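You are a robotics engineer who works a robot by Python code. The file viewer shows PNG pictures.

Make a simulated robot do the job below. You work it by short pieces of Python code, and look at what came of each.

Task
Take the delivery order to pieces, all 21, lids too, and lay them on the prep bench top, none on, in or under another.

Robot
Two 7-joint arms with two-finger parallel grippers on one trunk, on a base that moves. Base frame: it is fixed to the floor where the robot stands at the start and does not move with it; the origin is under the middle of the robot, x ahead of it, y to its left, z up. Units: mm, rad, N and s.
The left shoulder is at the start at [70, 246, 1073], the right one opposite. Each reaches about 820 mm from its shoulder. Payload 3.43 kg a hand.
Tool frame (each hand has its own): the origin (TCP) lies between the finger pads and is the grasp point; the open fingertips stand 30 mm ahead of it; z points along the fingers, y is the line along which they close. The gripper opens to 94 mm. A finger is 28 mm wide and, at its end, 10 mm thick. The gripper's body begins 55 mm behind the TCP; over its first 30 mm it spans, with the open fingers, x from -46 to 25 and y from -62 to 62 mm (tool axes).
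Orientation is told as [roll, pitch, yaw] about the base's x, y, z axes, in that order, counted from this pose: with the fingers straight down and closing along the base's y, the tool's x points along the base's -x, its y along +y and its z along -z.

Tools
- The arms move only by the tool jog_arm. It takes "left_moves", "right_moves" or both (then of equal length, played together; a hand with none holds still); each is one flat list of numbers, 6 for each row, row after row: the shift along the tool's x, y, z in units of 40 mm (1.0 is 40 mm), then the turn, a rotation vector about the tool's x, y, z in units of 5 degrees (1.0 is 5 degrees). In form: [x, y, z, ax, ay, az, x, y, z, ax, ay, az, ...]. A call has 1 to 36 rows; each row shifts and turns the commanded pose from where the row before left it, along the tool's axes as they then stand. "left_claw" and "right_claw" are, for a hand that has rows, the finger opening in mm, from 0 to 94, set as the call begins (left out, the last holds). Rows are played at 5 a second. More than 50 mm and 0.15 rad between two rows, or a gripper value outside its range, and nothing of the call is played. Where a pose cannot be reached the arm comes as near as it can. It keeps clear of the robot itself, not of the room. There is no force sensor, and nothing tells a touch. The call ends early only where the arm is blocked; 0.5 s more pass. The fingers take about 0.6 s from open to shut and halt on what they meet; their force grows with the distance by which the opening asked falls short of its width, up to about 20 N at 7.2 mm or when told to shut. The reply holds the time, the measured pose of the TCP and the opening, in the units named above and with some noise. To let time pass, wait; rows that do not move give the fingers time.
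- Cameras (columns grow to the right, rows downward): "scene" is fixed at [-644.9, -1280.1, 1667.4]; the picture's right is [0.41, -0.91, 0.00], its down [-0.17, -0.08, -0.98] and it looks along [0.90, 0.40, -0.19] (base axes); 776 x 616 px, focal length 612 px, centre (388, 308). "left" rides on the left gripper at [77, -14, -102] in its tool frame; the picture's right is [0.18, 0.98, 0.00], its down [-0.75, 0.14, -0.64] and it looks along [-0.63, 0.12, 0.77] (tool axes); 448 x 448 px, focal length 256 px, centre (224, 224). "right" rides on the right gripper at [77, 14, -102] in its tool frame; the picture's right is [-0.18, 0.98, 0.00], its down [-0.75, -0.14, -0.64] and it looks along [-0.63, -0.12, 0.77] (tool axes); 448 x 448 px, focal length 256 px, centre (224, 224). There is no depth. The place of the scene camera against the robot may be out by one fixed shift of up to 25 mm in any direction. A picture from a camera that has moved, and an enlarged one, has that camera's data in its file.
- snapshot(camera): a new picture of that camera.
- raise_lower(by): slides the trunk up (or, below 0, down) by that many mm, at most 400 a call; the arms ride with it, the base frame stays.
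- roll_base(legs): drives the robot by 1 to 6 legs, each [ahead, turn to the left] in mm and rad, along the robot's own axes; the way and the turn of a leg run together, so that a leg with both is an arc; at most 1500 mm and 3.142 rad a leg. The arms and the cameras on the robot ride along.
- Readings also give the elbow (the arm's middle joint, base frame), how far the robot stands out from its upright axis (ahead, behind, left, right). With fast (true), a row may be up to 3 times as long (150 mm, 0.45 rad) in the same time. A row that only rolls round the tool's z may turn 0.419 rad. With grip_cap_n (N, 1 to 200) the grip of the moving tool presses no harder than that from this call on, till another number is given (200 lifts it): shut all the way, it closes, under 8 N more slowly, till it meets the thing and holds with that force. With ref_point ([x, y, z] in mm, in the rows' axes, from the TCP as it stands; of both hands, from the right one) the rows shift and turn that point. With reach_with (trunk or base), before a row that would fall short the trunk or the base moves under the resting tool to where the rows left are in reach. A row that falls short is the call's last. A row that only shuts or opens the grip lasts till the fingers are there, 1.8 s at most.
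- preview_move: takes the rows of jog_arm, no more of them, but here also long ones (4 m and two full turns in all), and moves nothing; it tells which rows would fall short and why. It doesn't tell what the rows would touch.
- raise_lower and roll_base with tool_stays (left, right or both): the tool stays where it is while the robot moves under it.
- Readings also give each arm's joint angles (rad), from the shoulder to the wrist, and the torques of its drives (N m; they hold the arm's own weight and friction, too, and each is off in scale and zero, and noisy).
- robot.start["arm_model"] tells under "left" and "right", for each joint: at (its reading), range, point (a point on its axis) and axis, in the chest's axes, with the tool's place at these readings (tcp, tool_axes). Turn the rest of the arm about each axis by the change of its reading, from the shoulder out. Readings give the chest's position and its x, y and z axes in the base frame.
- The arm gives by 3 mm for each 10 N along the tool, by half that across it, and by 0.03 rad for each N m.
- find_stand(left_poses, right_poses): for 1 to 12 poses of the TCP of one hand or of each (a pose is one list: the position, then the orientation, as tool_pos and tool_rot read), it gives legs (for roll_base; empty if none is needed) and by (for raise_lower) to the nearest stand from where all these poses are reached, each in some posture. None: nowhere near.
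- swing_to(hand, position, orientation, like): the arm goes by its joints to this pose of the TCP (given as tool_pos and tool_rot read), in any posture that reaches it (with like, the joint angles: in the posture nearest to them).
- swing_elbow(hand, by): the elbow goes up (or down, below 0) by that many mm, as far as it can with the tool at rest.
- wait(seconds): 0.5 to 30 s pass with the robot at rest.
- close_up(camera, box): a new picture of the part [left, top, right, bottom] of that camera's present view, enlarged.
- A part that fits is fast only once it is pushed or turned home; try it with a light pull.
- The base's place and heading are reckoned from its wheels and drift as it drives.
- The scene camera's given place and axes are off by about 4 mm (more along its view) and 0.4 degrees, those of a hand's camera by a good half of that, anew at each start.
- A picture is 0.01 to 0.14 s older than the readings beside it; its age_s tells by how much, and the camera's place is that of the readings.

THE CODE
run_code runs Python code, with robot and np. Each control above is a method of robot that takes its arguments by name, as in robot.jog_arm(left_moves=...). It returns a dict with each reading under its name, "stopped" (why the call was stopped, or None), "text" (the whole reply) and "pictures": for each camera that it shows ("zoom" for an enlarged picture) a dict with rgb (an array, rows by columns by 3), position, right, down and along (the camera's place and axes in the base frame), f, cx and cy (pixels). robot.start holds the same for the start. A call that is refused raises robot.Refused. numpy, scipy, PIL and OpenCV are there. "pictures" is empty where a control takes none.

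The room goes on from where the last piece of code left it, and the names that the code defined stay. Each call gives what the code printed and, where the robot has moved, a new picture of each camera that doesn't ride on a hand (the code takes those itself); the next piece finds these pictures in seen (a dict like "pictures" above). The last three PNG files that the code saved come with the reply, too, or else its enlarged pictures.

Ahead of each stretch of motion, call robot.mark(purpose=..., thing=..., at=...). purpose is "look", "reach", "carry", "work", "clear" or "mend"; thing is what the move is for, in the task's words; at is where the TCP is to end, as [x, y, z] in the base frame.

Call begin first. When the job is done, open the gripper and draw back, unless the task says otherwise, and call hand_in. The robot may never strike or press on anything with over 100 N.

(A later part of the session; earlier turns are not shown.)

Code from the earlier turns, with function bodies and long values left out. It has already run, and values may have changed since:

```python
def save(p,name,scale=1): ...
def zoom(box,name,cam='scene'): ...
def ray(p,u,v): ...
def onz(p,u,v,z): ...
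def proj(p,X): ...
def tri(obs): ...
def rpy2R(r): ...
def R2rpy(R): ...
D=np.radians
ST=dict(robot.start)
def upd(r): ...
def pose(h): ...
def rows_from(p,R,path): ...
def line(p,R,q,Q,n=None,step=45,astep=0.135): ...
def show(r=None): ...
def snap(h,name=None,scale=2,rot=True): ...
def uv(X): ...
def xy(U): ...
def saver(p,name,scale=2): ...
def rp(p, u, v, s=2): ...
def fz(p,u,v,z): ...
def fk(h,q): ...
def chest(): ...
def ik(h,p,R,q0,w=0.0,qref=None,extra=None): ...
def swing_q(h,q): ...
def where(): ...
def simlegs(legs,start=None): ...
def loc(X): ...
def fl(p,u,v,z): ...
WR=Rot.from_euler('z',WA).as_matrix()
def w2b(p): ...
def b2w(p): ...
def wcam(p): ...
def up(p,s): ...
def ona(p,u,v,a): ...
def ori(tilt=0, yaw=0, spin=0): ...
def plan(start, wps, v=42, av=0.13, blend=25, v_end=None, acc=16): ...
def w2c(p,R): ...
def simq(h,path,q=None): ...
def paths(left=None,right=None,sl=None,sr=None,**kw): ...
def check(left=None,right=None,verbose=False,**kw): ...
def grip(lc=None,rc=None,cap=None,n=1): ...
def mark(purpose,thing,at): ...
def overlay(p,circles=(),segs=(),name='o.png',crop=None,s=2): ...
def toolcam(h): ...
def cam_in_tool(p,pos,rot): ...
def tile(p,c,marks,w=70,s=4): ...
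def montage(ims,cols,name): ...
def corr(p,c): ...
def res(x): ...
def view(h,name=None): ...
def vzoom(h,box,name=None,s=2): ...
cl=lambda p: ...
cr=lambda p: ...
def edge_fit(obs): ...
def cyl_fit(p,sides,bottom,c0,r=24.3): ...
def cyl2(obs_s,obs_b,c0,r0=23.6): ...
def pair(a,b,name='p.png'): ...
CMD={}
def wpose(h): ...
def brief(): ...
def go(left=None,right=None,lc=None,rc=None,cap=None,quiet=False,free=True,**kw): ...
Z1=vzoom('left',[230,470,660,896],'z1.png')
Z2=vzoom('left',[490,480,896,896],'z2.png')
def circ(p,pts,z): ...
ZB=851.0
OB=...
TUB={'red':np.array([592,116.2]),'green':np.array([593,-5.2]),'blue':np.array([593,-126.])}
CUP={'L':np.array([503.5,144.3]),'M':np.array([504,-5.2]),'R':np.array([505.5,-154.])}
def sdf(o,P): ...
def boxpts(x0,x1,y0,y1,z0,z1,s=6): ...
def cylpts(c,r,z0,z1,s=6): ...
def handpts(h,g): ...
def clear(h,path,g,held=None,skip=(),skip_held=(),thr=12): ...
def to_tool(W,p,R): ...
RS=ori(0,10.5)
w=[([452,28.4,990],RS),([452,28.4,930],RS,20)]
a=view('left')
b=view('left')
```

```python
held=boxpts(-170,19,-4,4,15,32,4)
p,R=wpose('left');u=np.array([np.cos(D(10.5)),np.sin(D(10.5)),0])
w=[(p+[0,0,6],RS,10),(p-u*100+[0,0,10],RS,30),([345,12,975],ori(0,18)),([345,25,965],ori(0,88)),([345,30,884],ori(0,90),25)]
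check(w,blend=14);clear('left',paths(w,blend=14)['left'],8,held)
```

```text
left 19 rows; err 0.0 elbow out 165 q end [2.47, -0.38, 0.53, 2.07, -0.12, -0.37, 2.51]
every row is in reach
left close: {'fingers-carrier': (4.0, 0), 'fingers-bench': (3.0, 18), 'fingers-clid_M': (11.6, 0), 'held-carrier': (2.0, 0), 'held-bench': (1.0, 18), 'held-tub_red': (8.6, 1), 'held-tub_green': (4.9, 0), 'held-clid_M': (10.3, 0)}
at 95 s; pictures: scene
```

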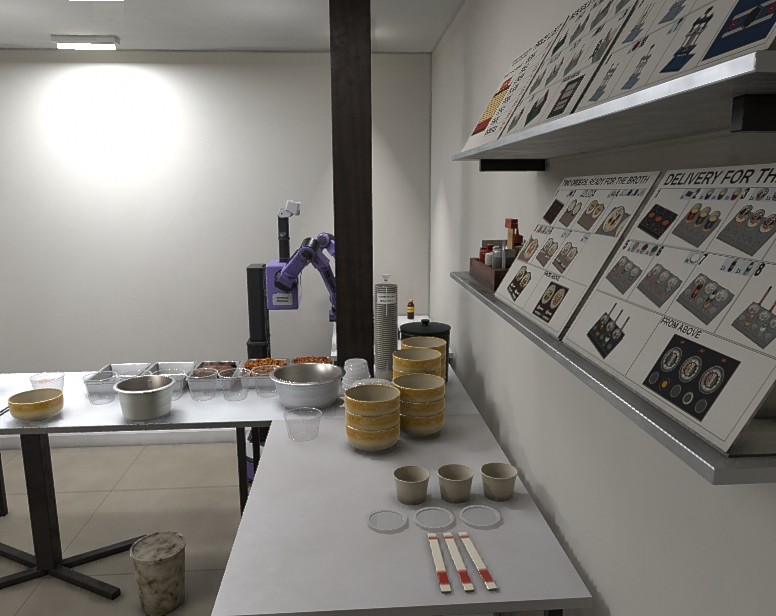

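```python
mark('carry','the chopstick',[345,30,884])
w[-1]=([345,30,883.5],ori(0,90),25)
go(w,blend=14,v_end=5,free=False)
a=view('left');b=view('right');pair(a,b)
```

```text
left [345.7  29.5 882.9] off [ 0.7 -0.5 -0.6] tilt 0.1 gap 8.0 elbow [ 276.  151. 1377.] q [2.39, -0.27, 0.57, 2.07, -0.51, -0.42, 2.86]
right [ 343.2 -210.   928.9] off [-1.2  0.1 -0.8] tilt 20.1 gap 0.2 elbow [ 209. -418. 1381.] q [2.62, 0.64, 0.05, 2.39, 2.3, 0.41, -1.24]
t 100.1 stopped None out [401.0, 272.0, 313.0, 494.0] chest z 1193.0
at 100 s; pictures: scene, p.png
```

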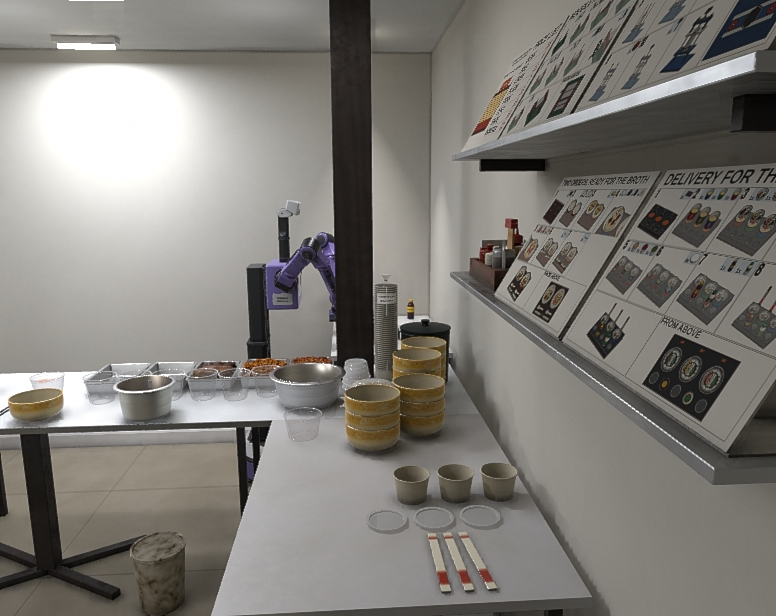

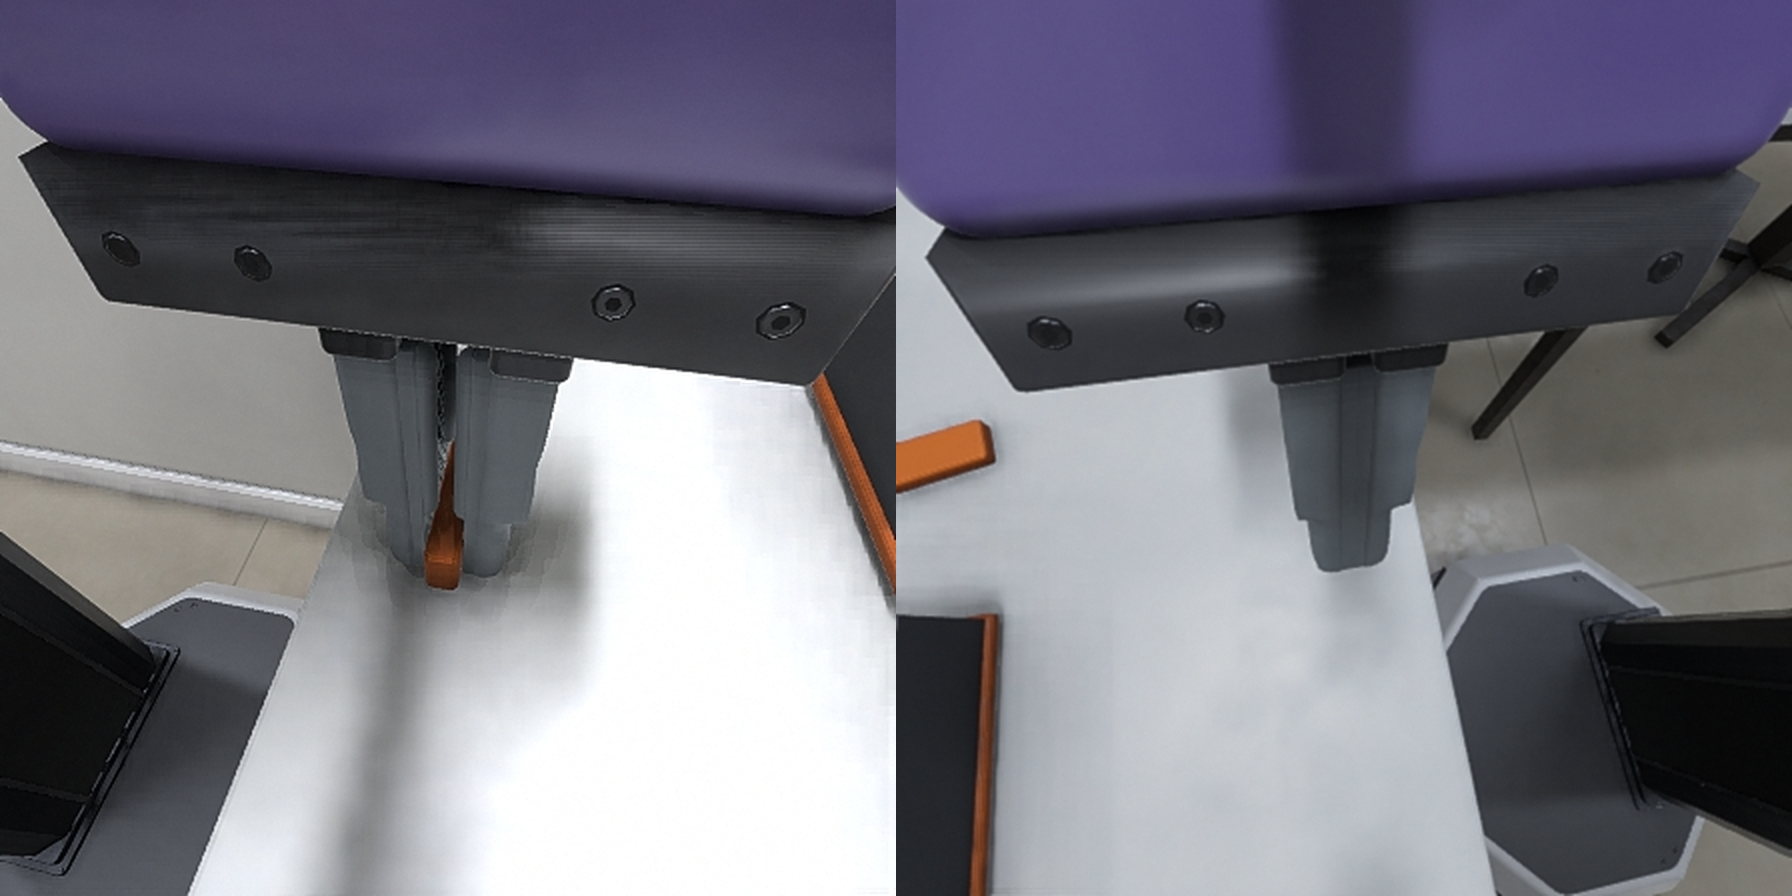

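```python
mark('clear','the chopstick',[345,30,950])
grip(lc=24)
OB['stickL']=('box',337,353,10,200,ZB,869)
wl=[([345,30,950],ori(0,90),30),([400,130,1010],ori(0,30)),([490,175,1030],ori(0,0))]
wr=[([350,-215,1020],ori(-10,-75)),([470,-200,1090],ori(35,-25)),([560,-20,1060],ori(70,0))]
check(wl,wr,blend=40);P=paths(wl,wr,blend=40);clear('left',P['left'],24);clear('right',P['right'],36)
```

```text
gaps 24.2 0.2 None
left 19 rows; err 0.0 elbow out 391 q end [2.33, 0.59, 0.73, 1.84, -0.65, -1.33, 1.24]
right 19 rows; err 0.0 elbow out 415 q end [2.6, -0.38, 0.51, 2.0, 0.57, 0.97, -0.62]
every row is in reach
left close: {'fingers-bench': (7.5, 0), 'fingers-stickL': (4.0, 0)}
right close: {}
at 101 s; pictures: scene
```

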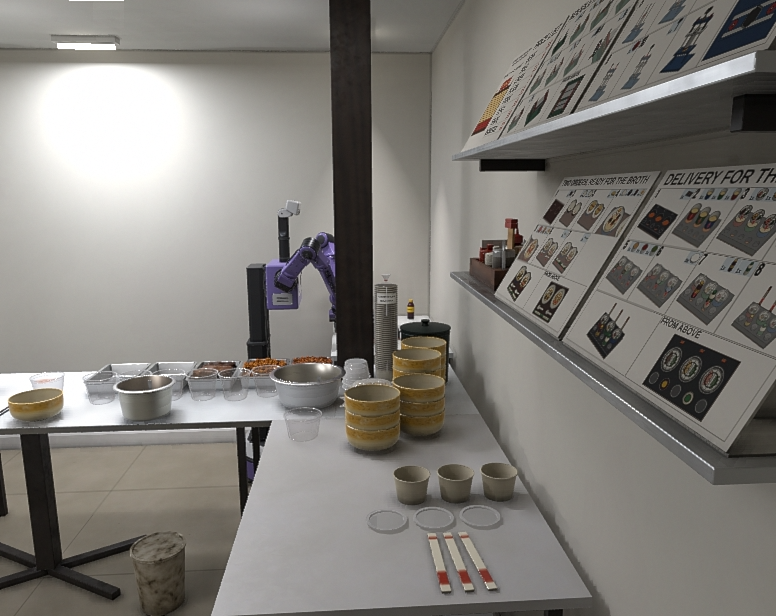

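```python
def ik_up(h,p,R,q0=None,ey=None,wt=0.05):
    q0=np.array(ST[h+'_joint angles'] if q0 is None else q0,float);pc,Rc=w2c(p,R)
    def ex(q,pts):
        if ey is not None: return [wt*(pts[3][1]-ey)]
        n=np.cross(pts[5]-pts[1],[0,0,1]);n/=np.linalg.norm(n);return [wt*((pts[3]-pts[1])@n),30*min(0,q[1]+0.2)]
    return ik(h,pc,Rc,q0,extra=ex)
def swing(h,p,R,q,quiet=False):
    r=upd(robot.swing_to(hand=h,position=w2b(p).tolist(),orientation=R2rpy(WR@R).tolist(),like=[float(x) for x in q]))
    CMD[h]=(np.array(p,float),R)
    if r['stopped']: CMD.pop(h);print('STOPPED',r['text'])
    if not quiet: brief()
def jpath(h,q1,q0=None,n=12):
    q0=np.array(ST[h+'_joint angles'] if q0 is None else q0);c,C=chest();out=[]
    for t in np.arange(1,n+1)/n:
        p,R,pts=fk(h,q0+(q1-q0)*t);out.append((b2w(C@p+c),WR.T@C@R))
    return out
wl=[([345,30,945],ori(0,90),30),([365,70,1000],ori(0,65))]
wr=[([350,-215,1020],ori(-10,-75)),([470,-215,1090],ori(22,-30))]
check(wl,wr,blend=30)
mark('reach','the middle chopstick',[632,-2,1024])
go(wl,wr,blend=30,rc=40)
b=view('right','r.png')
q,e=ik_up('left',[490,175,1020],ori(0,0),q0=[2.6,-0.1,0.1,1.8,0.3,-1,0.3]);print(np.round(q,2).tolist(),e,fk('left',q)[2][3])
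J=jpath('left',q);print([x[0].round() for x in J[::2]]);clear('left',J,70)
```

```text
left 12 rows; err 0.0 elbow out 277 q end [2.58, 0.17, 0.68, 2.18, -0.51, -0.85, 2.49]
right 12 rows; err 0.0 elbow out 416 q end [2.88, 0.29, 0.33, 2.15, 1.95, 0.89, -1.94]
every row is in reach
left [ 364.7   70.7 1000.4] off [-0.3  0.7  0.4] tilt 0.2 gap 24.2 elbow [ 243.  274. 1426.] q [2.6, 0.15, 0.66, 2.18, -0.48, -0.83, 2.45]
right [ 468.7 -214.5 1090.6] off [-1.3  0.5  0.6] tilt 21.9 gap 39.8 elbow [ 171. -324. 1458.] q [2.87, 0.3, 0.35, 2.14, 1.92, 0.92, -1.93]
t 103.7 stopped None out [506.0, 272.0, 344.0, 392.0] chest z 1192.7
[2.62, -0.09, 0.15, 1.84, 0.24, -0.9, 0.41] 0.0003211977074827237 [238.  217.1 235.8]
[array([375.,  81., 997.]), array([393.,  98., 994.]), array([412., 115., 994.]), array([433., 133., 998.]), array([ 455.,  150., 1004.]), array([ 478.,  167., 1014.])]
left close: {}
at 104 s; pictures: scene, r.png
```

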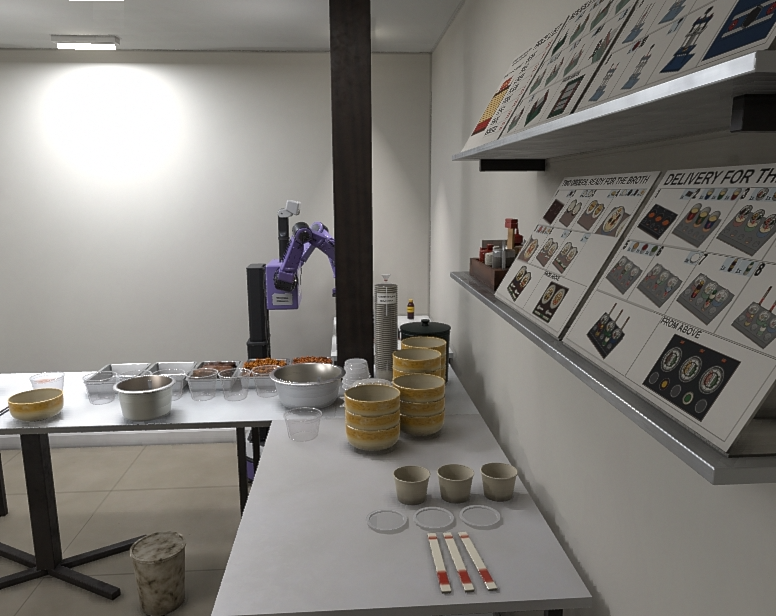

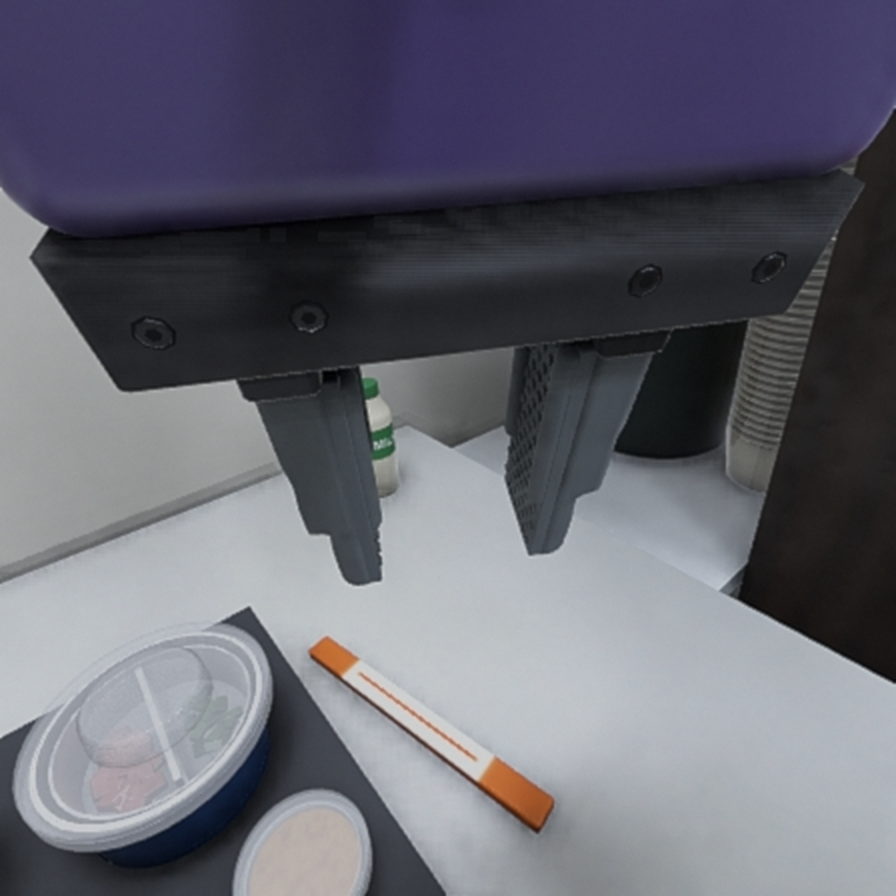

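```python
print([onz(b,u,v,859) for u,v in[(309,652),(327,636),(553,800),(537,826)]],'carrier',onz(b,249,607,898),onz(b,443,893,898))
print('cupR',circ(b,[(233,880),(310,790),(372,850),(262,815),(350,805)],919))
print('right edge',onz(b,893,686,851),onz(b,600,530,851))
mark('reach','the left sauce cup',[490,175,1020])
swing('left',[490,175,1020],ori(0,0),q,quiet=True)
wr=[([520,-70,1085],ori(58,-5)),([575,-3,1045],ori(70,0))]
check(None,wr,blend=40);clear('right',paths(None,wr,blend=40)['right'],40)
mark('reach','the middle chopstick',[632,-2,1024])
go(None,wr,blend=40)
a=view('left');b=view('right');pair(a,b)
```

```text
[array([ 654.9, -214.1,  859. ]), array([ 659.2, -230.7,  859. ]), array([ 475.3, -269.4,  859. ]), array([ 472.5, -253.9,  859. ])] carrier [ 684.  -190.6  898. ] [ 469. -193.  898.]
cupR (array([ 506.3, -152.7,   27. ]), 1.3)
right edge [ 381.6 -483.9  851. ] [ 603.3 -485.2  851. ]
right 10 rows; err 0.0 elbow out 314 q end [2.49, -0.38, 0.51, 1.89, 0.57, 1.01, -0.7]
every row is in reach
right close: {}
left [ 490.5  175.1 1019.1] off [ 0.5  0.1 -0.9] tilt 0.2 gap 24.2 elbow [ 239.  223. 1430.] q [2.62, -0.08, 0.15, 1.84, 0.22, -0.9, 0.43]
right [ 572.8   -2.4 1045.9] off [-2.2  0.6  0.9] tilt 69.9 gap 39.8 elbow [ 279. -169. 1382.] q [2.38, -0.22, 0.6, 1.89, 0.46, 1.16, -0.89]
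t 108.8 stopped None out [608.0, 272.0, 309.0, 311.0] chest z 1192.6
at 109 s; pictures: scene, p.png
```

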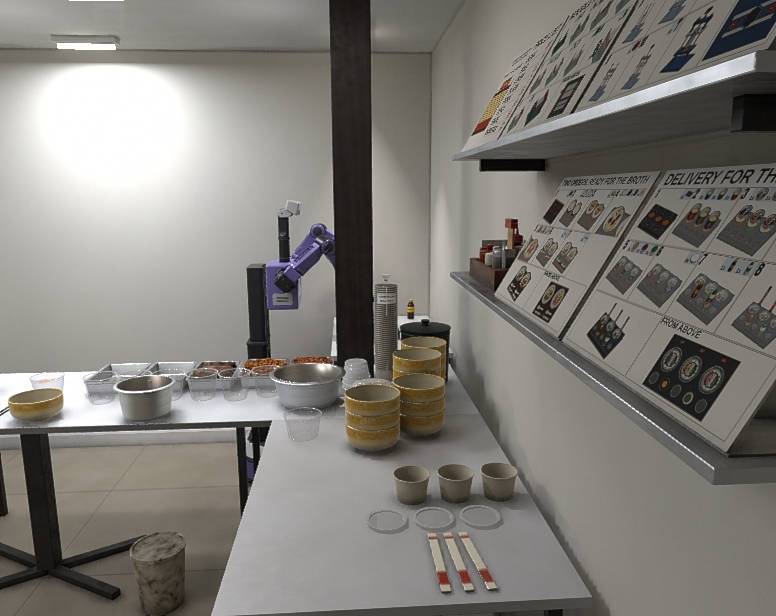

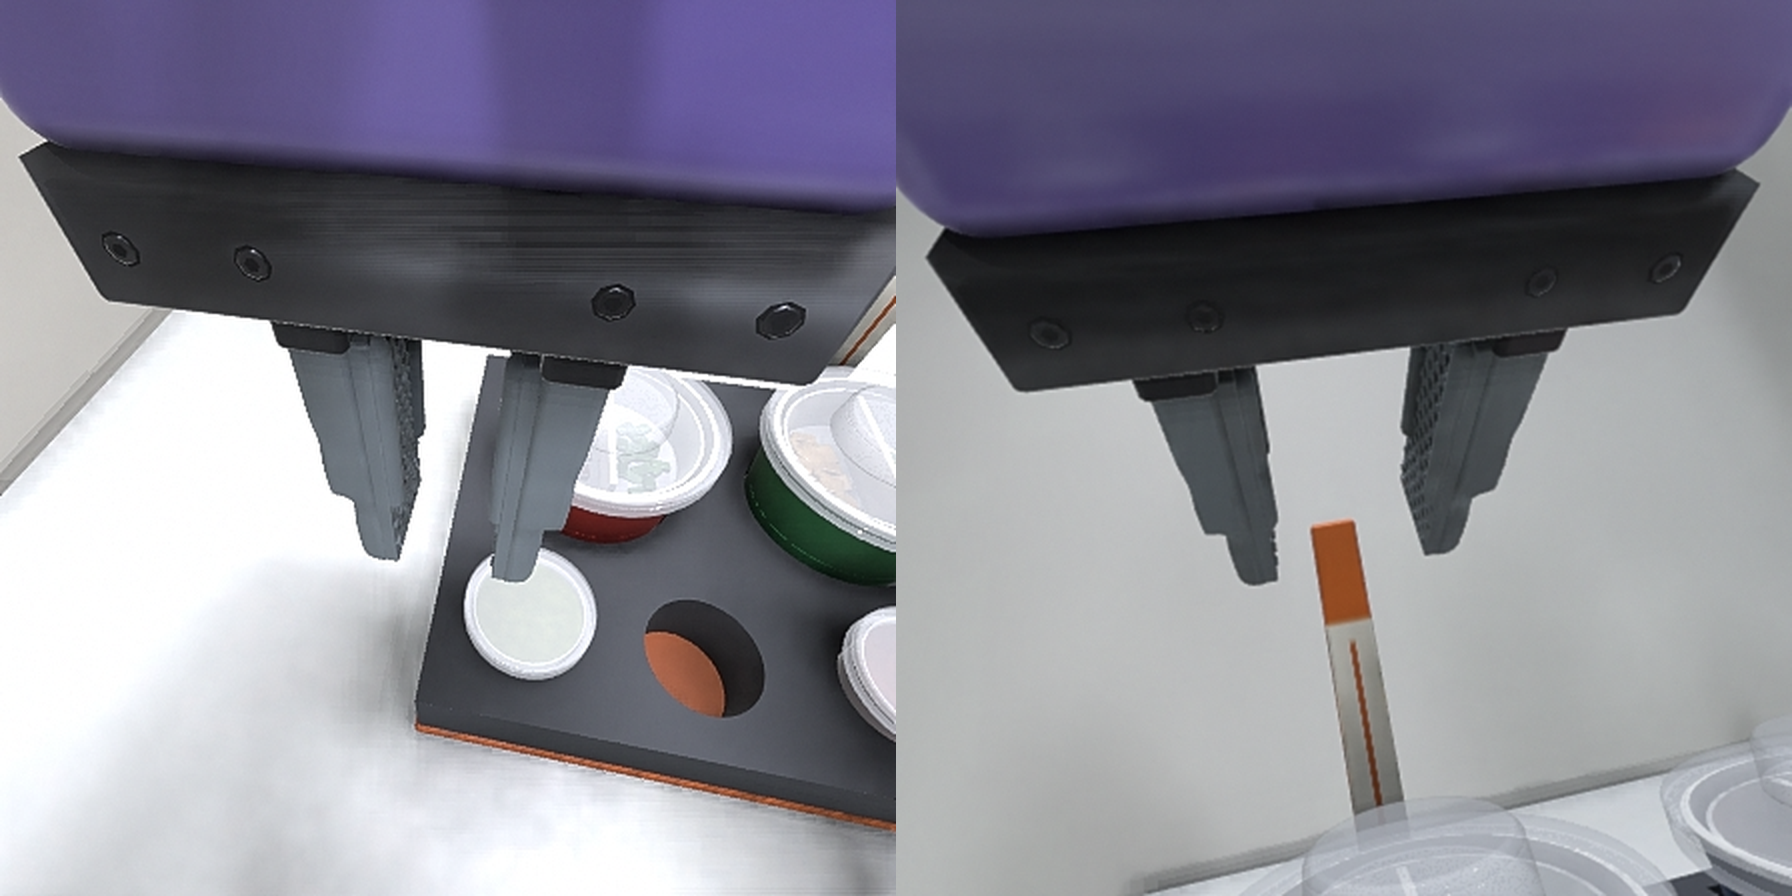

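```python
print([ona(b,u-896,v,652) for u,v in[(1311,524),(1354,520),(1327,625),(1369,620)]])
print('cupL',circ(a,[(464,610),(535,679),(597,620),(545,547),(480,655),(580,570)],919))
go(None,[([632.5,-2.3,1024],ori(70,0),25)],quiet=True)
grip(rc=0)
OB.pop('stickM');OB['stickR']=('box',472,660,-270,-213,ZB,860)
p,R=wpose('right')
held=to_tool(boxpts(651,659,-11,6,858,1047,6),p,R)
wr=[(p+[0,0,140],R,35),([560,-25,1165],ori(35,0)),([450,-45,1090],ori(-10,25)),([350,-45,990],ori(-20,88)),([348,-45,886],ori(-20,90),25)]
check(None,wr,blend=30,verbose=True);clear('right',paths(None,wr,blend=30)['right'],17,held,thr=25)
```

```text
[array([ 652. ,    6.9, 1048.1]), array([ 652. ,  -10.2, 1047. ]), array([ 652. ,    6.7, 1009.8]), array([ 652. ,   -9.1, 1008.8])]
cupL (array([502.6, 144.6,  27.6]), 1.1)
gaps 24.2 17.2 None
right 30 rows; err 97.6 elbow out 327 q end [2.22, -0.22, 0.71, 2.12, 1.57, 0.89, -2.98]
    [2.24, -0.16, 0.58, 1.68, 0.45, 1.07, -1.0] 0.0 [ 306.8 -185.2  157.5]
    [2.32, -0.12, 0.61, 1.7, 0.52, 1.04, -1.06] 0.0 [ 295.7 -193.9  176. ]
    [2.39, -0.09, 0.64, 1.72, 0.6, 1.0, -1.13] 0.0 [ 283.4 -203.   193. ]
    [2.45, -0.06, 0.67, 1.72, 0.69, 0.97, -1.21] 0.0 [ 271.2 -211.9  207.4]
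    [2.5, -0.01, 0.7, 1.72, 0.82, 0.94, -1.33] 0.0 [ 261.9 -223.4  217.5]
    [2.52, 0.05, 0.75, 1.74, 1.01, 0.92, -1.52] 0.0 [ 257.3 -240.4  222.6]
    [2.52, 0.11, 0.8, 1.74, 1.2, 0.94, -1.73] 0.0 [ 255.8 -257.2  223.6]
    [2.51, 0.16, 0.85, 1.73, 1.36, 1.0, -1.92] 0.0 [ 256.3 -271.9  222.1]
    [2.5, 0.21, 0.89, 1.71, 1.49, 1.09, -2.1] 0.0 [ 257.7 -283.5  219.2]
    [2.48, 0.24, 0.92, 1.7, 1.59, 1.16, -2.25] 0.0 [ 260.6 -292.3  215. ]
    [2.45, 0.26, 0.94, 1.7, 1.66, 1.23, -2.4] 0.0 [ 264.9 -298.7  209.6]
    [2.43, 0.28, 0.95, 1.7, 1.72, 1.3, -2.54] 0.0 [ 269.5 -302.8  204.1]
    [2.4, 0.29, 0.96, 1.69, 1.78, 1.37, -2.67] 0.0 [ 274.5 -304.6  198.5]
    [2.37, 0.29, 0.97, 1.67, 1.82, 1.45, -2.79] 0.0 [ 279.9 -304.4  192.9]
    [2.34, 0.28, 0.97, 1.66, 1.86, 1.53, -2.91] 0.0 [ 285.6 -302.5  187.1]
    [2.13, 0.36, 1.18, 1.65, 1.6, 1.78, -2.98] 0.8 [ 313.3 -323.6  139.5]
    [2.1, 0.38, 1.2, 1.73, 1.57, 1.79, -2.98] 16.8 [ 316.8 -327.1  131.1]
    [2.11, 0.37, 1.18, 1.81, 1.57, 1.73, -2.98] 31.1 [ 315.6 -325.   134.5]
    [2.13, 0.35, 1.15, 1.89, 1.57, 1.67, -2.98] 44.6 [ 314.4 -319.9  139.6]
    [2.16, 0.32, 1.12, 1.96, 1.57, 1.6, -2.98] 57.3 [ 312.8 -311.9  146.1]
    [2.19, 0.28, 1.08, 2.03, 1.57, 1.52, -2.98] 68.8 [ 310.7 -300.9  154. ]
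    [2.22, 0.23, 1.04, 2.09, 1.57, 1.44, -2.98] 79.0 [ 307.5 -286.7  163.1]
    [2.26, 0.16, 1.0, 2.15, 1.57, 1.34, -2.98] 87.6 [ 302.8 -269.2  173. ]
    [2.31, 0.09, 0.95, 2.21, 1.57, 1.24, -2.98] 94.4 [ 295.9 -248.5  183.3]
    [2.35, 0.01, 0.91, 2.25, 1.57, 1.14, -2.98] 97.6 [ 288.4 -226.9  191.2]
    [2.35, -0.04, 0.88, 2.25, 1.57, 1.07, -2.98] 93.6 [ 287.4 -212.   190.3]
    [2.33, -0.09, 0.83, 2.23, 1.57, 1.02, -2.98] 85.6 [ 291.  -198.6  183.1]
    [2.3, -0.14, 0.79, 2.19, 1.57, 0.97, -2.98] 77.2 [ 295.9 -185.6  172.9]
    [2.26, -0.19, 0.74, 2.15, 1.57, 0.92, -2.98] 69.4 [ 301.  -172.9  160.9]
    [2.22, -0.22, 0.71, 2.12, 1.57, 0.89, -2.98] 64.3 [ 304.5 -164.2  151.4]
right hand would fall short: row 17, 18, 19, 20, 21, 22, 23, 24, 25, 26 (row 17: joint 7 at its end (1 is at the shoulder); short by 8.0 mm and 0.07 rad; another posture of the arm reaches the last pose; with reach_with the robot looks for a place from which the rows are in reach)
right close: {'fingers-bench': (2.0, 29), 'held-carrier': (-21.7, 0), 'held-bench': (9.1, 29), 'held-tub_green': (9.0, 0), 'held-lid_green': (4.0, 0)}
at 111 s; pictures: scene
```

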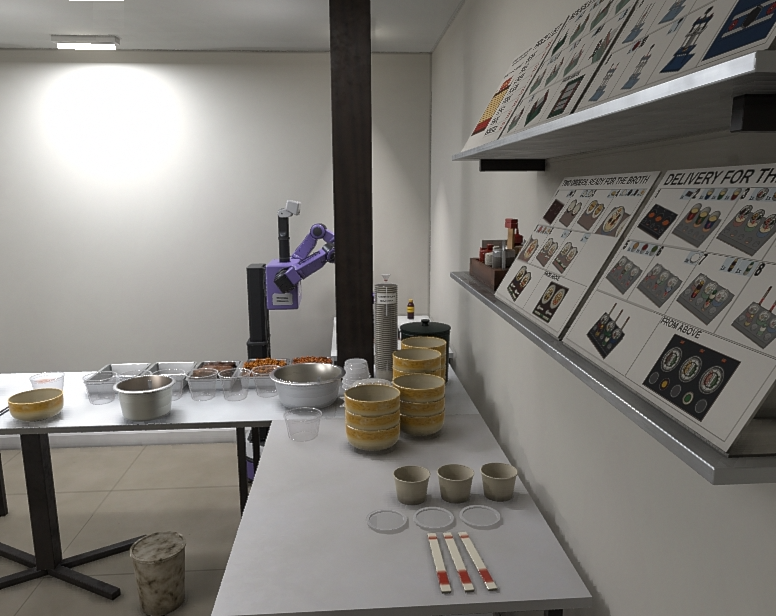

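```python
lift=[(p+[0,0,140],R,35)]
s=simq('right',paths(None,lift)['right']);qa=s[-1][0]
tp,tR=np.array([352,-48,985.]),ori(-20,90)
q,e=ik_up('right',tp,tR,q0=[2.5,-0.2,0.6,1.95,-0.3,-1.0,0.0],ey=-190);print(np.round(qa,2).tolist(),np.round(q,2).tolist(),e,fk('right',q)[2][3])
J=jpath('right',q,qa,n=14)
for pp,RR in J: print(pp.round(),'stick low end',(held@RR.T+pp)[np.argmax(held[:,0])].round())
clear('right',paths(None,lift)['right']+J,17,held,thr=40)
```

```text
[2.49, -0.04, 0.69, 1.71, 0.74, 0.96, -1.26] [2.52, -0.12, 0.78, 2.02, -0.41, -1.17, 0.05] 0.0005461838247788185 [ 253.5 -189.8  218.6]
[ 623.   32. 1156.] stick low end [636.  43. 990.]
[ 605.   63. 1145.] stick low end [611.  75. 979.]
[ 582.   89. 1131.] stick low end [578.  98. 964.]
[ 555.  110. 1113.] stick low end [539. 111. 947.]
[ 524.  123. 1094.] stick low end [497. 112. 930.]
[ 492.  128. 1073.] stick low end [455. 101. 913.]
[ 460.  126. 1053.] stick low end [415.  78. 899.]
[ 430.  115. 1033.] stick low end [381.  46. 889.]
[ 404.   97. 1015.] stick low end [354.   6. 885.]
[ 381.   74. 1000.] stick low end [334. -40. 887.]
[365.  45. 989.] stick low end [324. -87. 896.]
[354.  15. 982.] stick low end [ 323. -134.  913.]
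[350. -17. 981.] stick low end [ 330. -177.  937.]
[352. -48. 985.] stick low end [ 344. -214.  967.]
right close: {'camera-tub_green': (37.4, 0), 'camera-lid_green': (31.2, 0), 'camera-clid_M': (34.2, 0), 'held-carrier': (-23.4, 0), 'held-bench': (12.2, 0), 'held-tub_red': (1.5, 9), 'held-lid_red': (-3.5, 9), 'held-knob_red': (-4.0, 9), 'held-tub_green': (9.0, 0), 'held-lid_green': (4.0, 0), 'held-knob_green': (31.5, 0), 'held-cup_L': (12.5, 11), 'held-clid_L': (6.5, 10), 'held-stickL': (10.2, 14)}
at 111 s; pictures: none, as the robot has not moved
```

```python
for mid in ([560,-120,1170],[560,-150,1170]):
  for y1,y2 in((15,55),(25,65)):
    wr=[(p+[0,0,140],R,35),(mid,ori(55,y1)),([450,-130,1120],ori(0,y2)),([355,-60,1000],ori(-20,88)),([348,-48,886],ori(-20,90),25)]
    s=simq('right',paths(None,wr,blend=30)['right'])
    print(mid,y1,len(s),round(max(x[1] for x in s),1),[np.round(x[0][4:],1).tolist() for x in s[4::3]],round(max(abs(x[2][1]) for x in s)))
```

```text
[560, -120, 1170] 15 28 106.3 [[0.7, 0.9, -1.3], [1.0, 0.5, -1.6], [1.7, 0.7, -2.7], [1.6, 1.2, -3.0], [1.6, 1.3, -3.0], [1.6, 1.2, -3.0], [1.6, 1.1, -3.0], [1.6, 0.9, -3.0]] 425
[560, -120, 1170] 25 27 0.5 [[0.7, 0.9, -1.3], [0.9, 0.3, -1.5], [0.1, -0.3, -0.4], [0.1, -0.7, -0.4], [0.1, -1.1, -0.4], [0.1, -1.1, -0.4], [-0.0, -1.0, -0.3], [-0.4, -0.9, -0.1]] 340
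[560, -150, 1170] 15 28 106.3 [[0.7, 0.9, -1.3], [0.9, 0.5, -1.5], [1.7, 0.6, -2.6], [1.6, 1.2, -3.0], [1.6, 1.3, -3.0], [1.6, 1.2, -3.0], [1.6, 1.1, -3.0], [1.6, 0.9, -3.0]] 434
[560, -150, 1170] 25 27 0.7 [[0.7, 0.9, -1.3], [0.9, 0.3, -1.5], [-0.1, -0.3, -0.3], [-0.0, -0.8, -0.3], [0.0, -1.1, -0.3], [-0.0, -1.1, -0.3], [-0.1, -1.0, -0.3], [-0.4, -0.9, -0.1]] 350
at 111 s; pictures: none, as the robot has not moved
```

```python
wr=[(p+[0,0,140],R,35),([560,-125,1170],ori(55,35)),([450,-130,1120],ori(0,75)),([355,-60,1000],ori(-20,90)),([348,-48,905],ori(-20,90),25)]
P=paths(None,wr,blend=30)['right'];s=simq('right',P)
print([np.round(x[0][4:],1).tolist() for x in s[4::2]],max(x[1] for x in s))
clear('right',P,17,held,thr=35)
t=robot.preview_move(right_moves=rows_from(*wpose('right'),P))['text'];print(t)
```

```text
[[0.7, 0.9, -1.3], [0.7, 0.6, -1.3], [0.8, 0.2, -1.4], [0.8, -0.3, -1.2], [0.6, -0.5, -1.0], [0.5, -0.8, -0.8], [0.4, -1.0, -0.8], [0.4, -1.1, -0.8], [0.4, -1.1, -0.7], [0.2, -1.0, -0.5], [-0.1, -0.9, -0.3], [-0.3, -0.9, -0.1]] 0.043848151914445535
right close: {'fingers-bench': (21.0, 27), 'camera-lid_green': (31.6, 0), 'held-carrier': (-21.8, 0), 'held-bench': (13.4, 0), 'held-tub_green': (9.0, 0), 'held-lid_green': (4.0, 0), 'held-knob_green': (31.3, 3)}
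every row is in reach
at 111 s; pictures: scene
```

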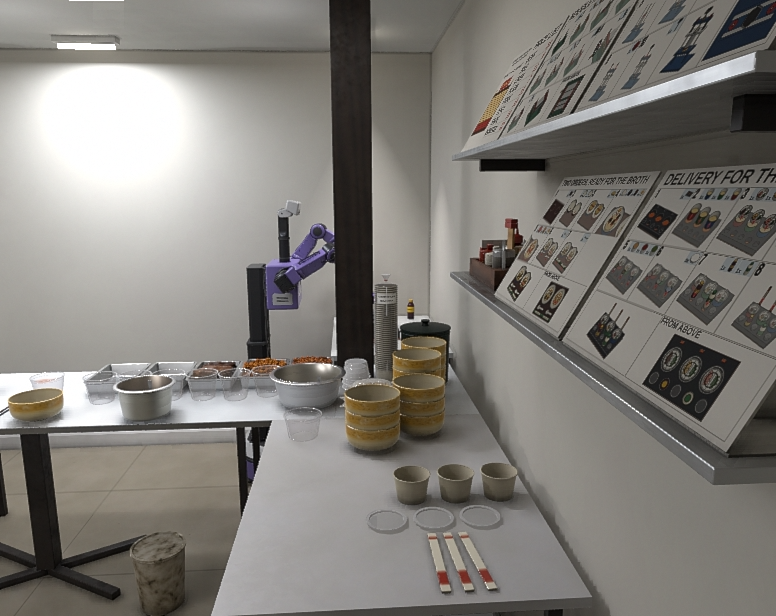

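```python
mark('carry','the middle chopstick',[348,-48,885])
go(None,wr,blend=30)
b=view('right','r.png')
```

```text
left [ 490.6  175.3 1019.1] off [ 0.6  0.3 -0.9] tilt 0.2 gap 24.2 elbow [ 238.  222. 1432.] q [2.62, -0.08, 0.15, 1.84, 0.22, -0.9, 0.43]
right [348.5 -46.6 905.8] off [0.5 1.4 0.8] tilt 20.2 gap 17.2 elbow [ 281. -152. 1366.] q [2.34, -0.27, 0.68, 1.96, -0.57, -0.98, 0.1]
t 117.0 stopped None out [545.0, 272.0, 309.0, 313.0] chest z 1192.7
at 117 s; pictures: scene, r.png
```

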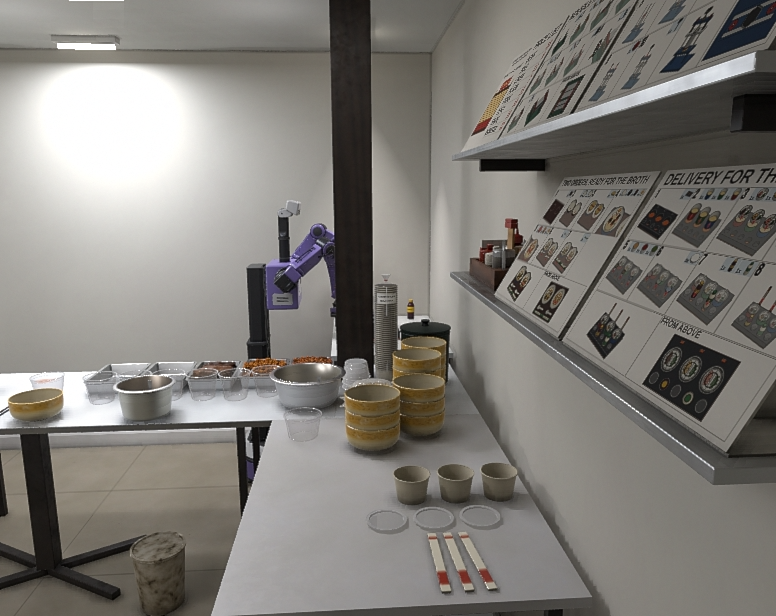

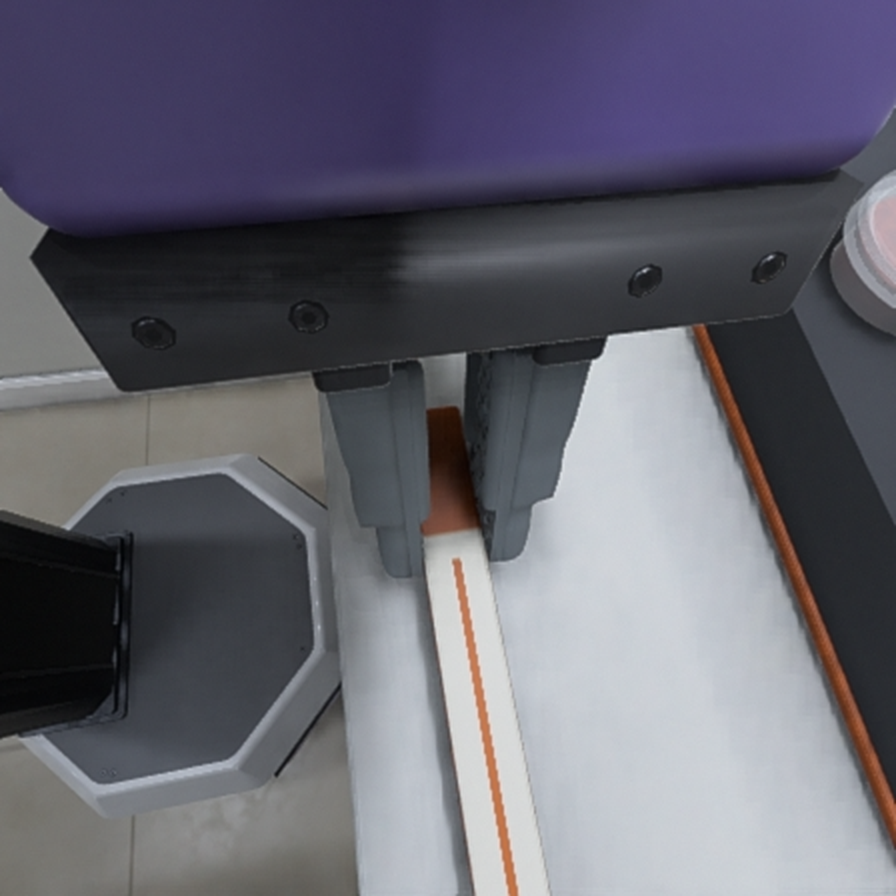

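```python
go([([503,144.5,990],ori(0,0)),([503,144.5,941.5],ori(0,0),20)],[([348,-48,885],ori(-18,90),12)],lc=70,v_end=5)
mark('clear','the middle chopstick',[348,-48,950])
grip(lc=0,rc=32)
OB['stickM']=('box',339,357,-210,-18,ZB,860)
a=view('left');b=view('right');pair(a,b)
```

```text
left [502.5 144.2 941.5] off [-0.5 -0.3  0. ] tilt 0.2 gap 70.3 elbow [ 282.  195. 1385.] q [2.39, -0.16, 0.17, 1.74, 0.2, -0.74, 0.43]
right [348.6 -47.3 884.4] off [ 0.6  0.7 -0.6] tilt 18.6 gap 17.2 elbow [ 305. -171. 1346.] q [2.22, -0.2, 0.7, 1.95, -0.74, -1.0, 0.21]
t 118.6 stopped None out [558.0, 272.0, 309.0, 310.0] chest z 1193.1
gaps 52.1 31.8 None
at 120 s; pictures: scene, p.png
```

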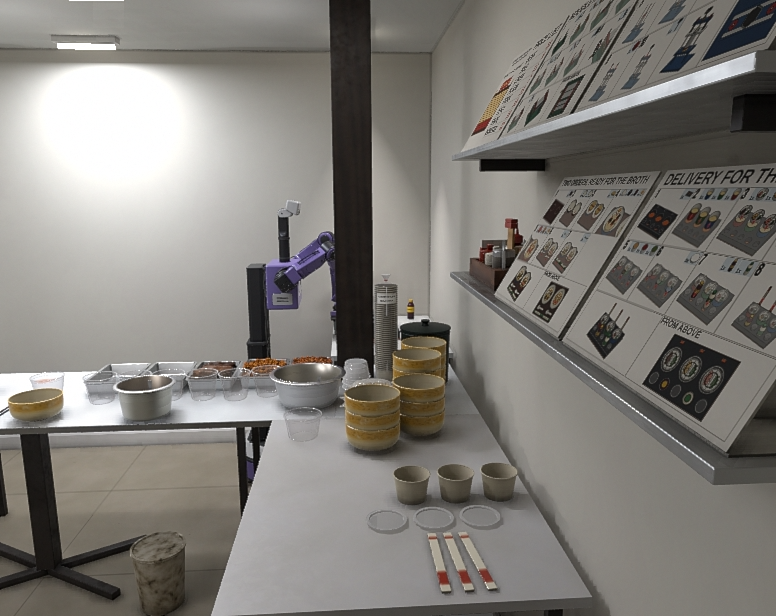

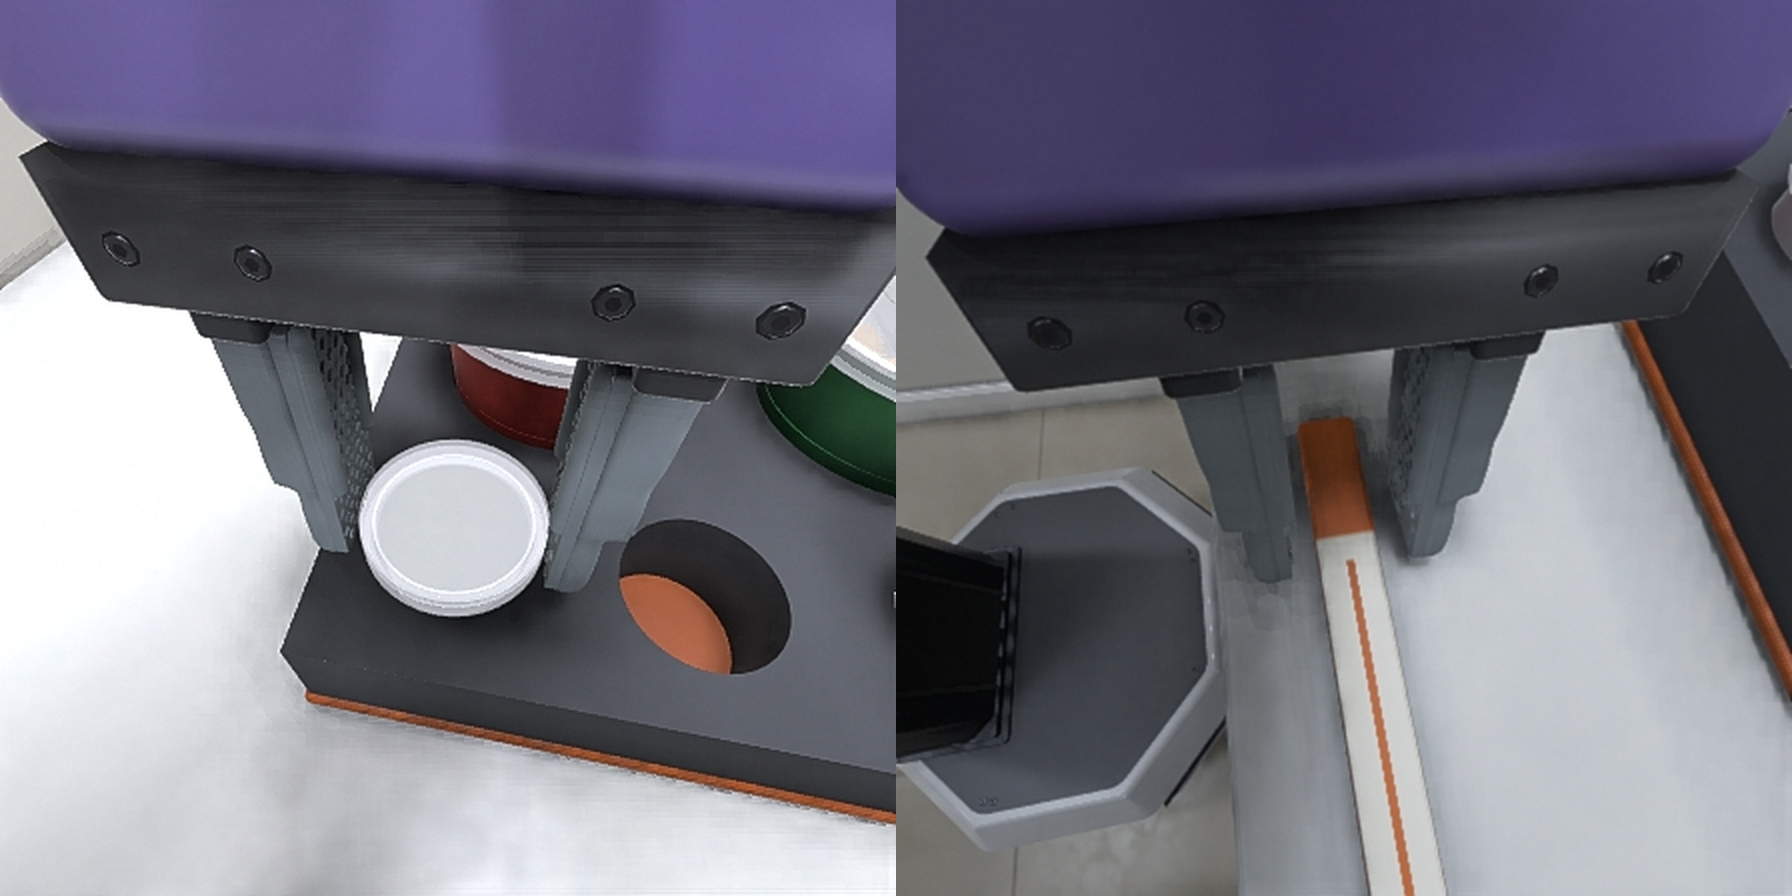

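```python
mark('work','the left sauce cup lid',[503,144.5,985])
go([([503,144.5,985],ori(0,0),15)],[([350,-48,935],ori(-18,90),25),([385,-70,1000],ori(10,70))])
a=view('left');b=view('right');pair(a,b)
```

```text
left [502.9 143.3 986. ] off [-0.1 -1.2  1. ] tilt 0.2 gap 52.1 elbow [ 265.  202. 1405.] q [2.5, -0.14, 0.18, 1.76, 0.22, -0.85, 0.46]
right [385.2 -68.4 998.4] off [ 0.2  1.6 -1.6] tilt 10.1 gap 31.8 elbow [ 257. -329. 1400.] q [2.49, 0.36, 0.68, 2.21, -0.76, -0.75, 0.16]
t 121.7 stopped None out [559.0, 272.0, 309.0, 403.0] chest z 1193.3
at 122 s; pictures: scene, p.png
```

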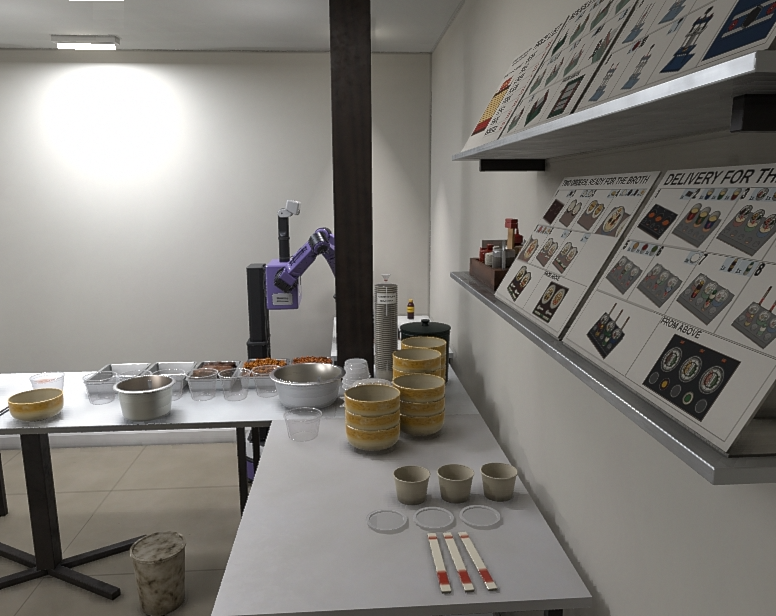

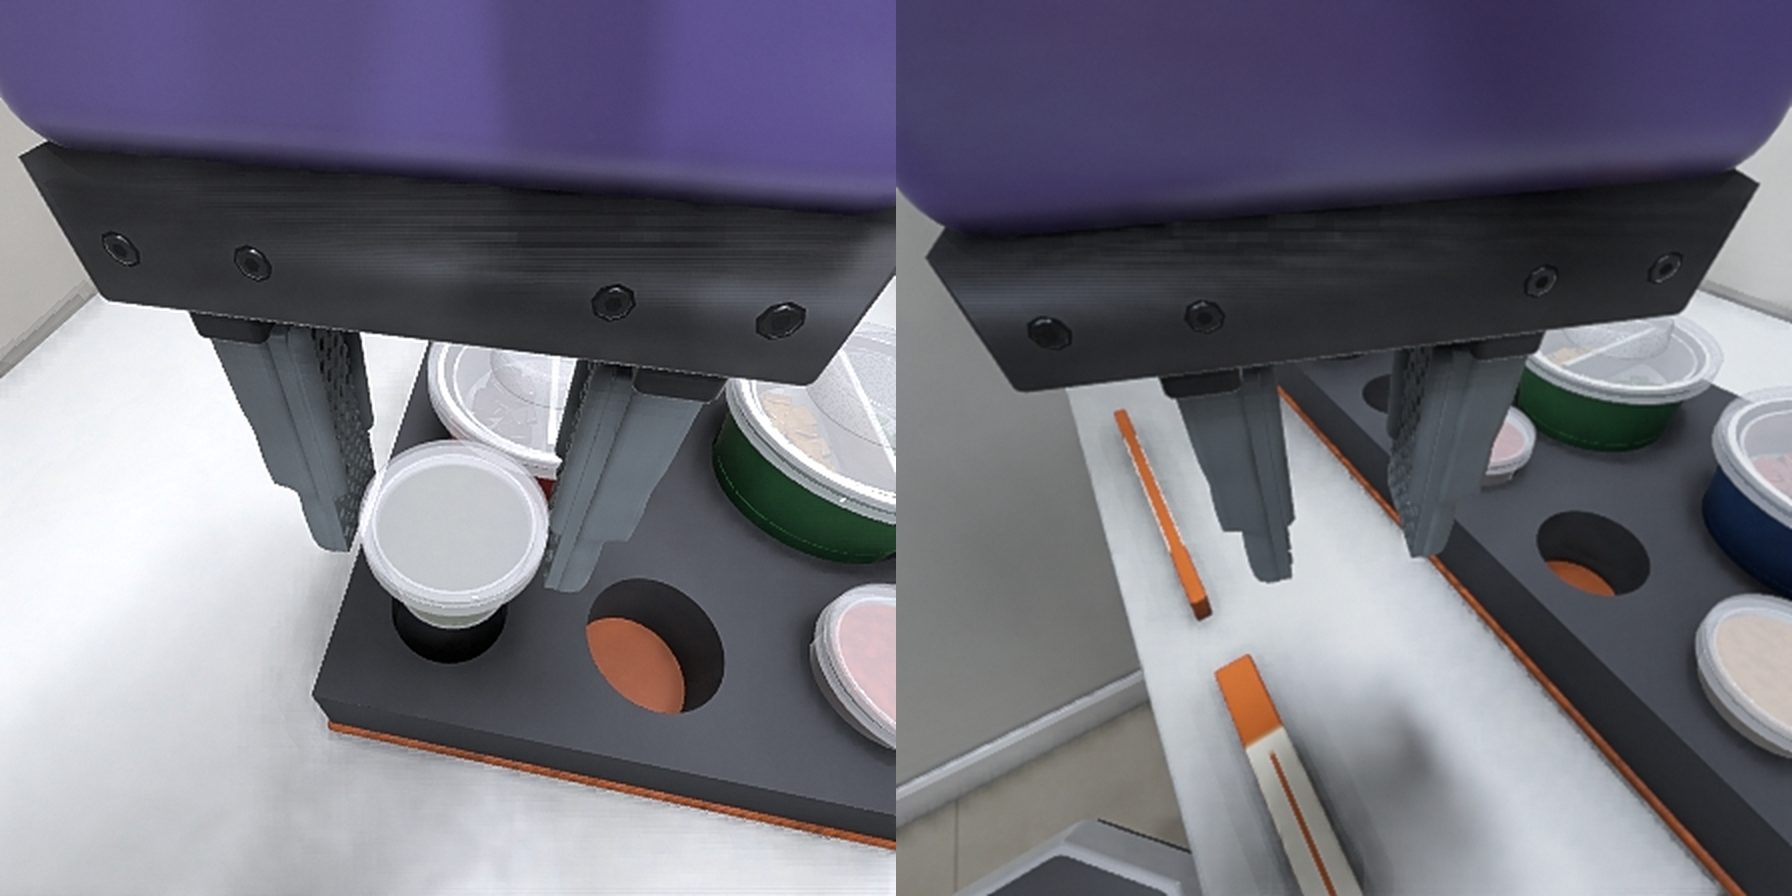

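```python
Zc=vzoom('left',[340,420,580,680],'z1.png')
for z in (930,925,920,915,910): print(z,onz(a,452,628,z),onz(a,415,615,z),onz(a,490,618,z))
print(circ(a,[(361,525),(455,440),(550,520),(455,606),(390,585),(525,580)],963))
print('well',circ(a,[(392,615),(447,663),(503,620),(410,652),(490,650)],898))
```

```text
930 [482.8 139.9 930. ] [484.6 151.8 930. ] [488.  129.1 930. ]
925 [484.7 140.2 925. ] [486.5 152.5 925. ] [490.1 129.  925. ]
920 [486.5 140.5 920. ] [488.5 153.2 920. ] [492.1 128.9 920. ]
915 [488.4 140.8 915. ] [490.4 153.8 915. ] [494.2 128.9 915. ]
910 [490.3 141.1 910. ] [492.4 154.5 910. ] [496.2 128.8 910. ]
(array([502.1, 143. ,  26.5]), 0.6)
well (array([502.5, 144.7,  21.1]), 0.7)
at 122 s; pictures: z1.png
```

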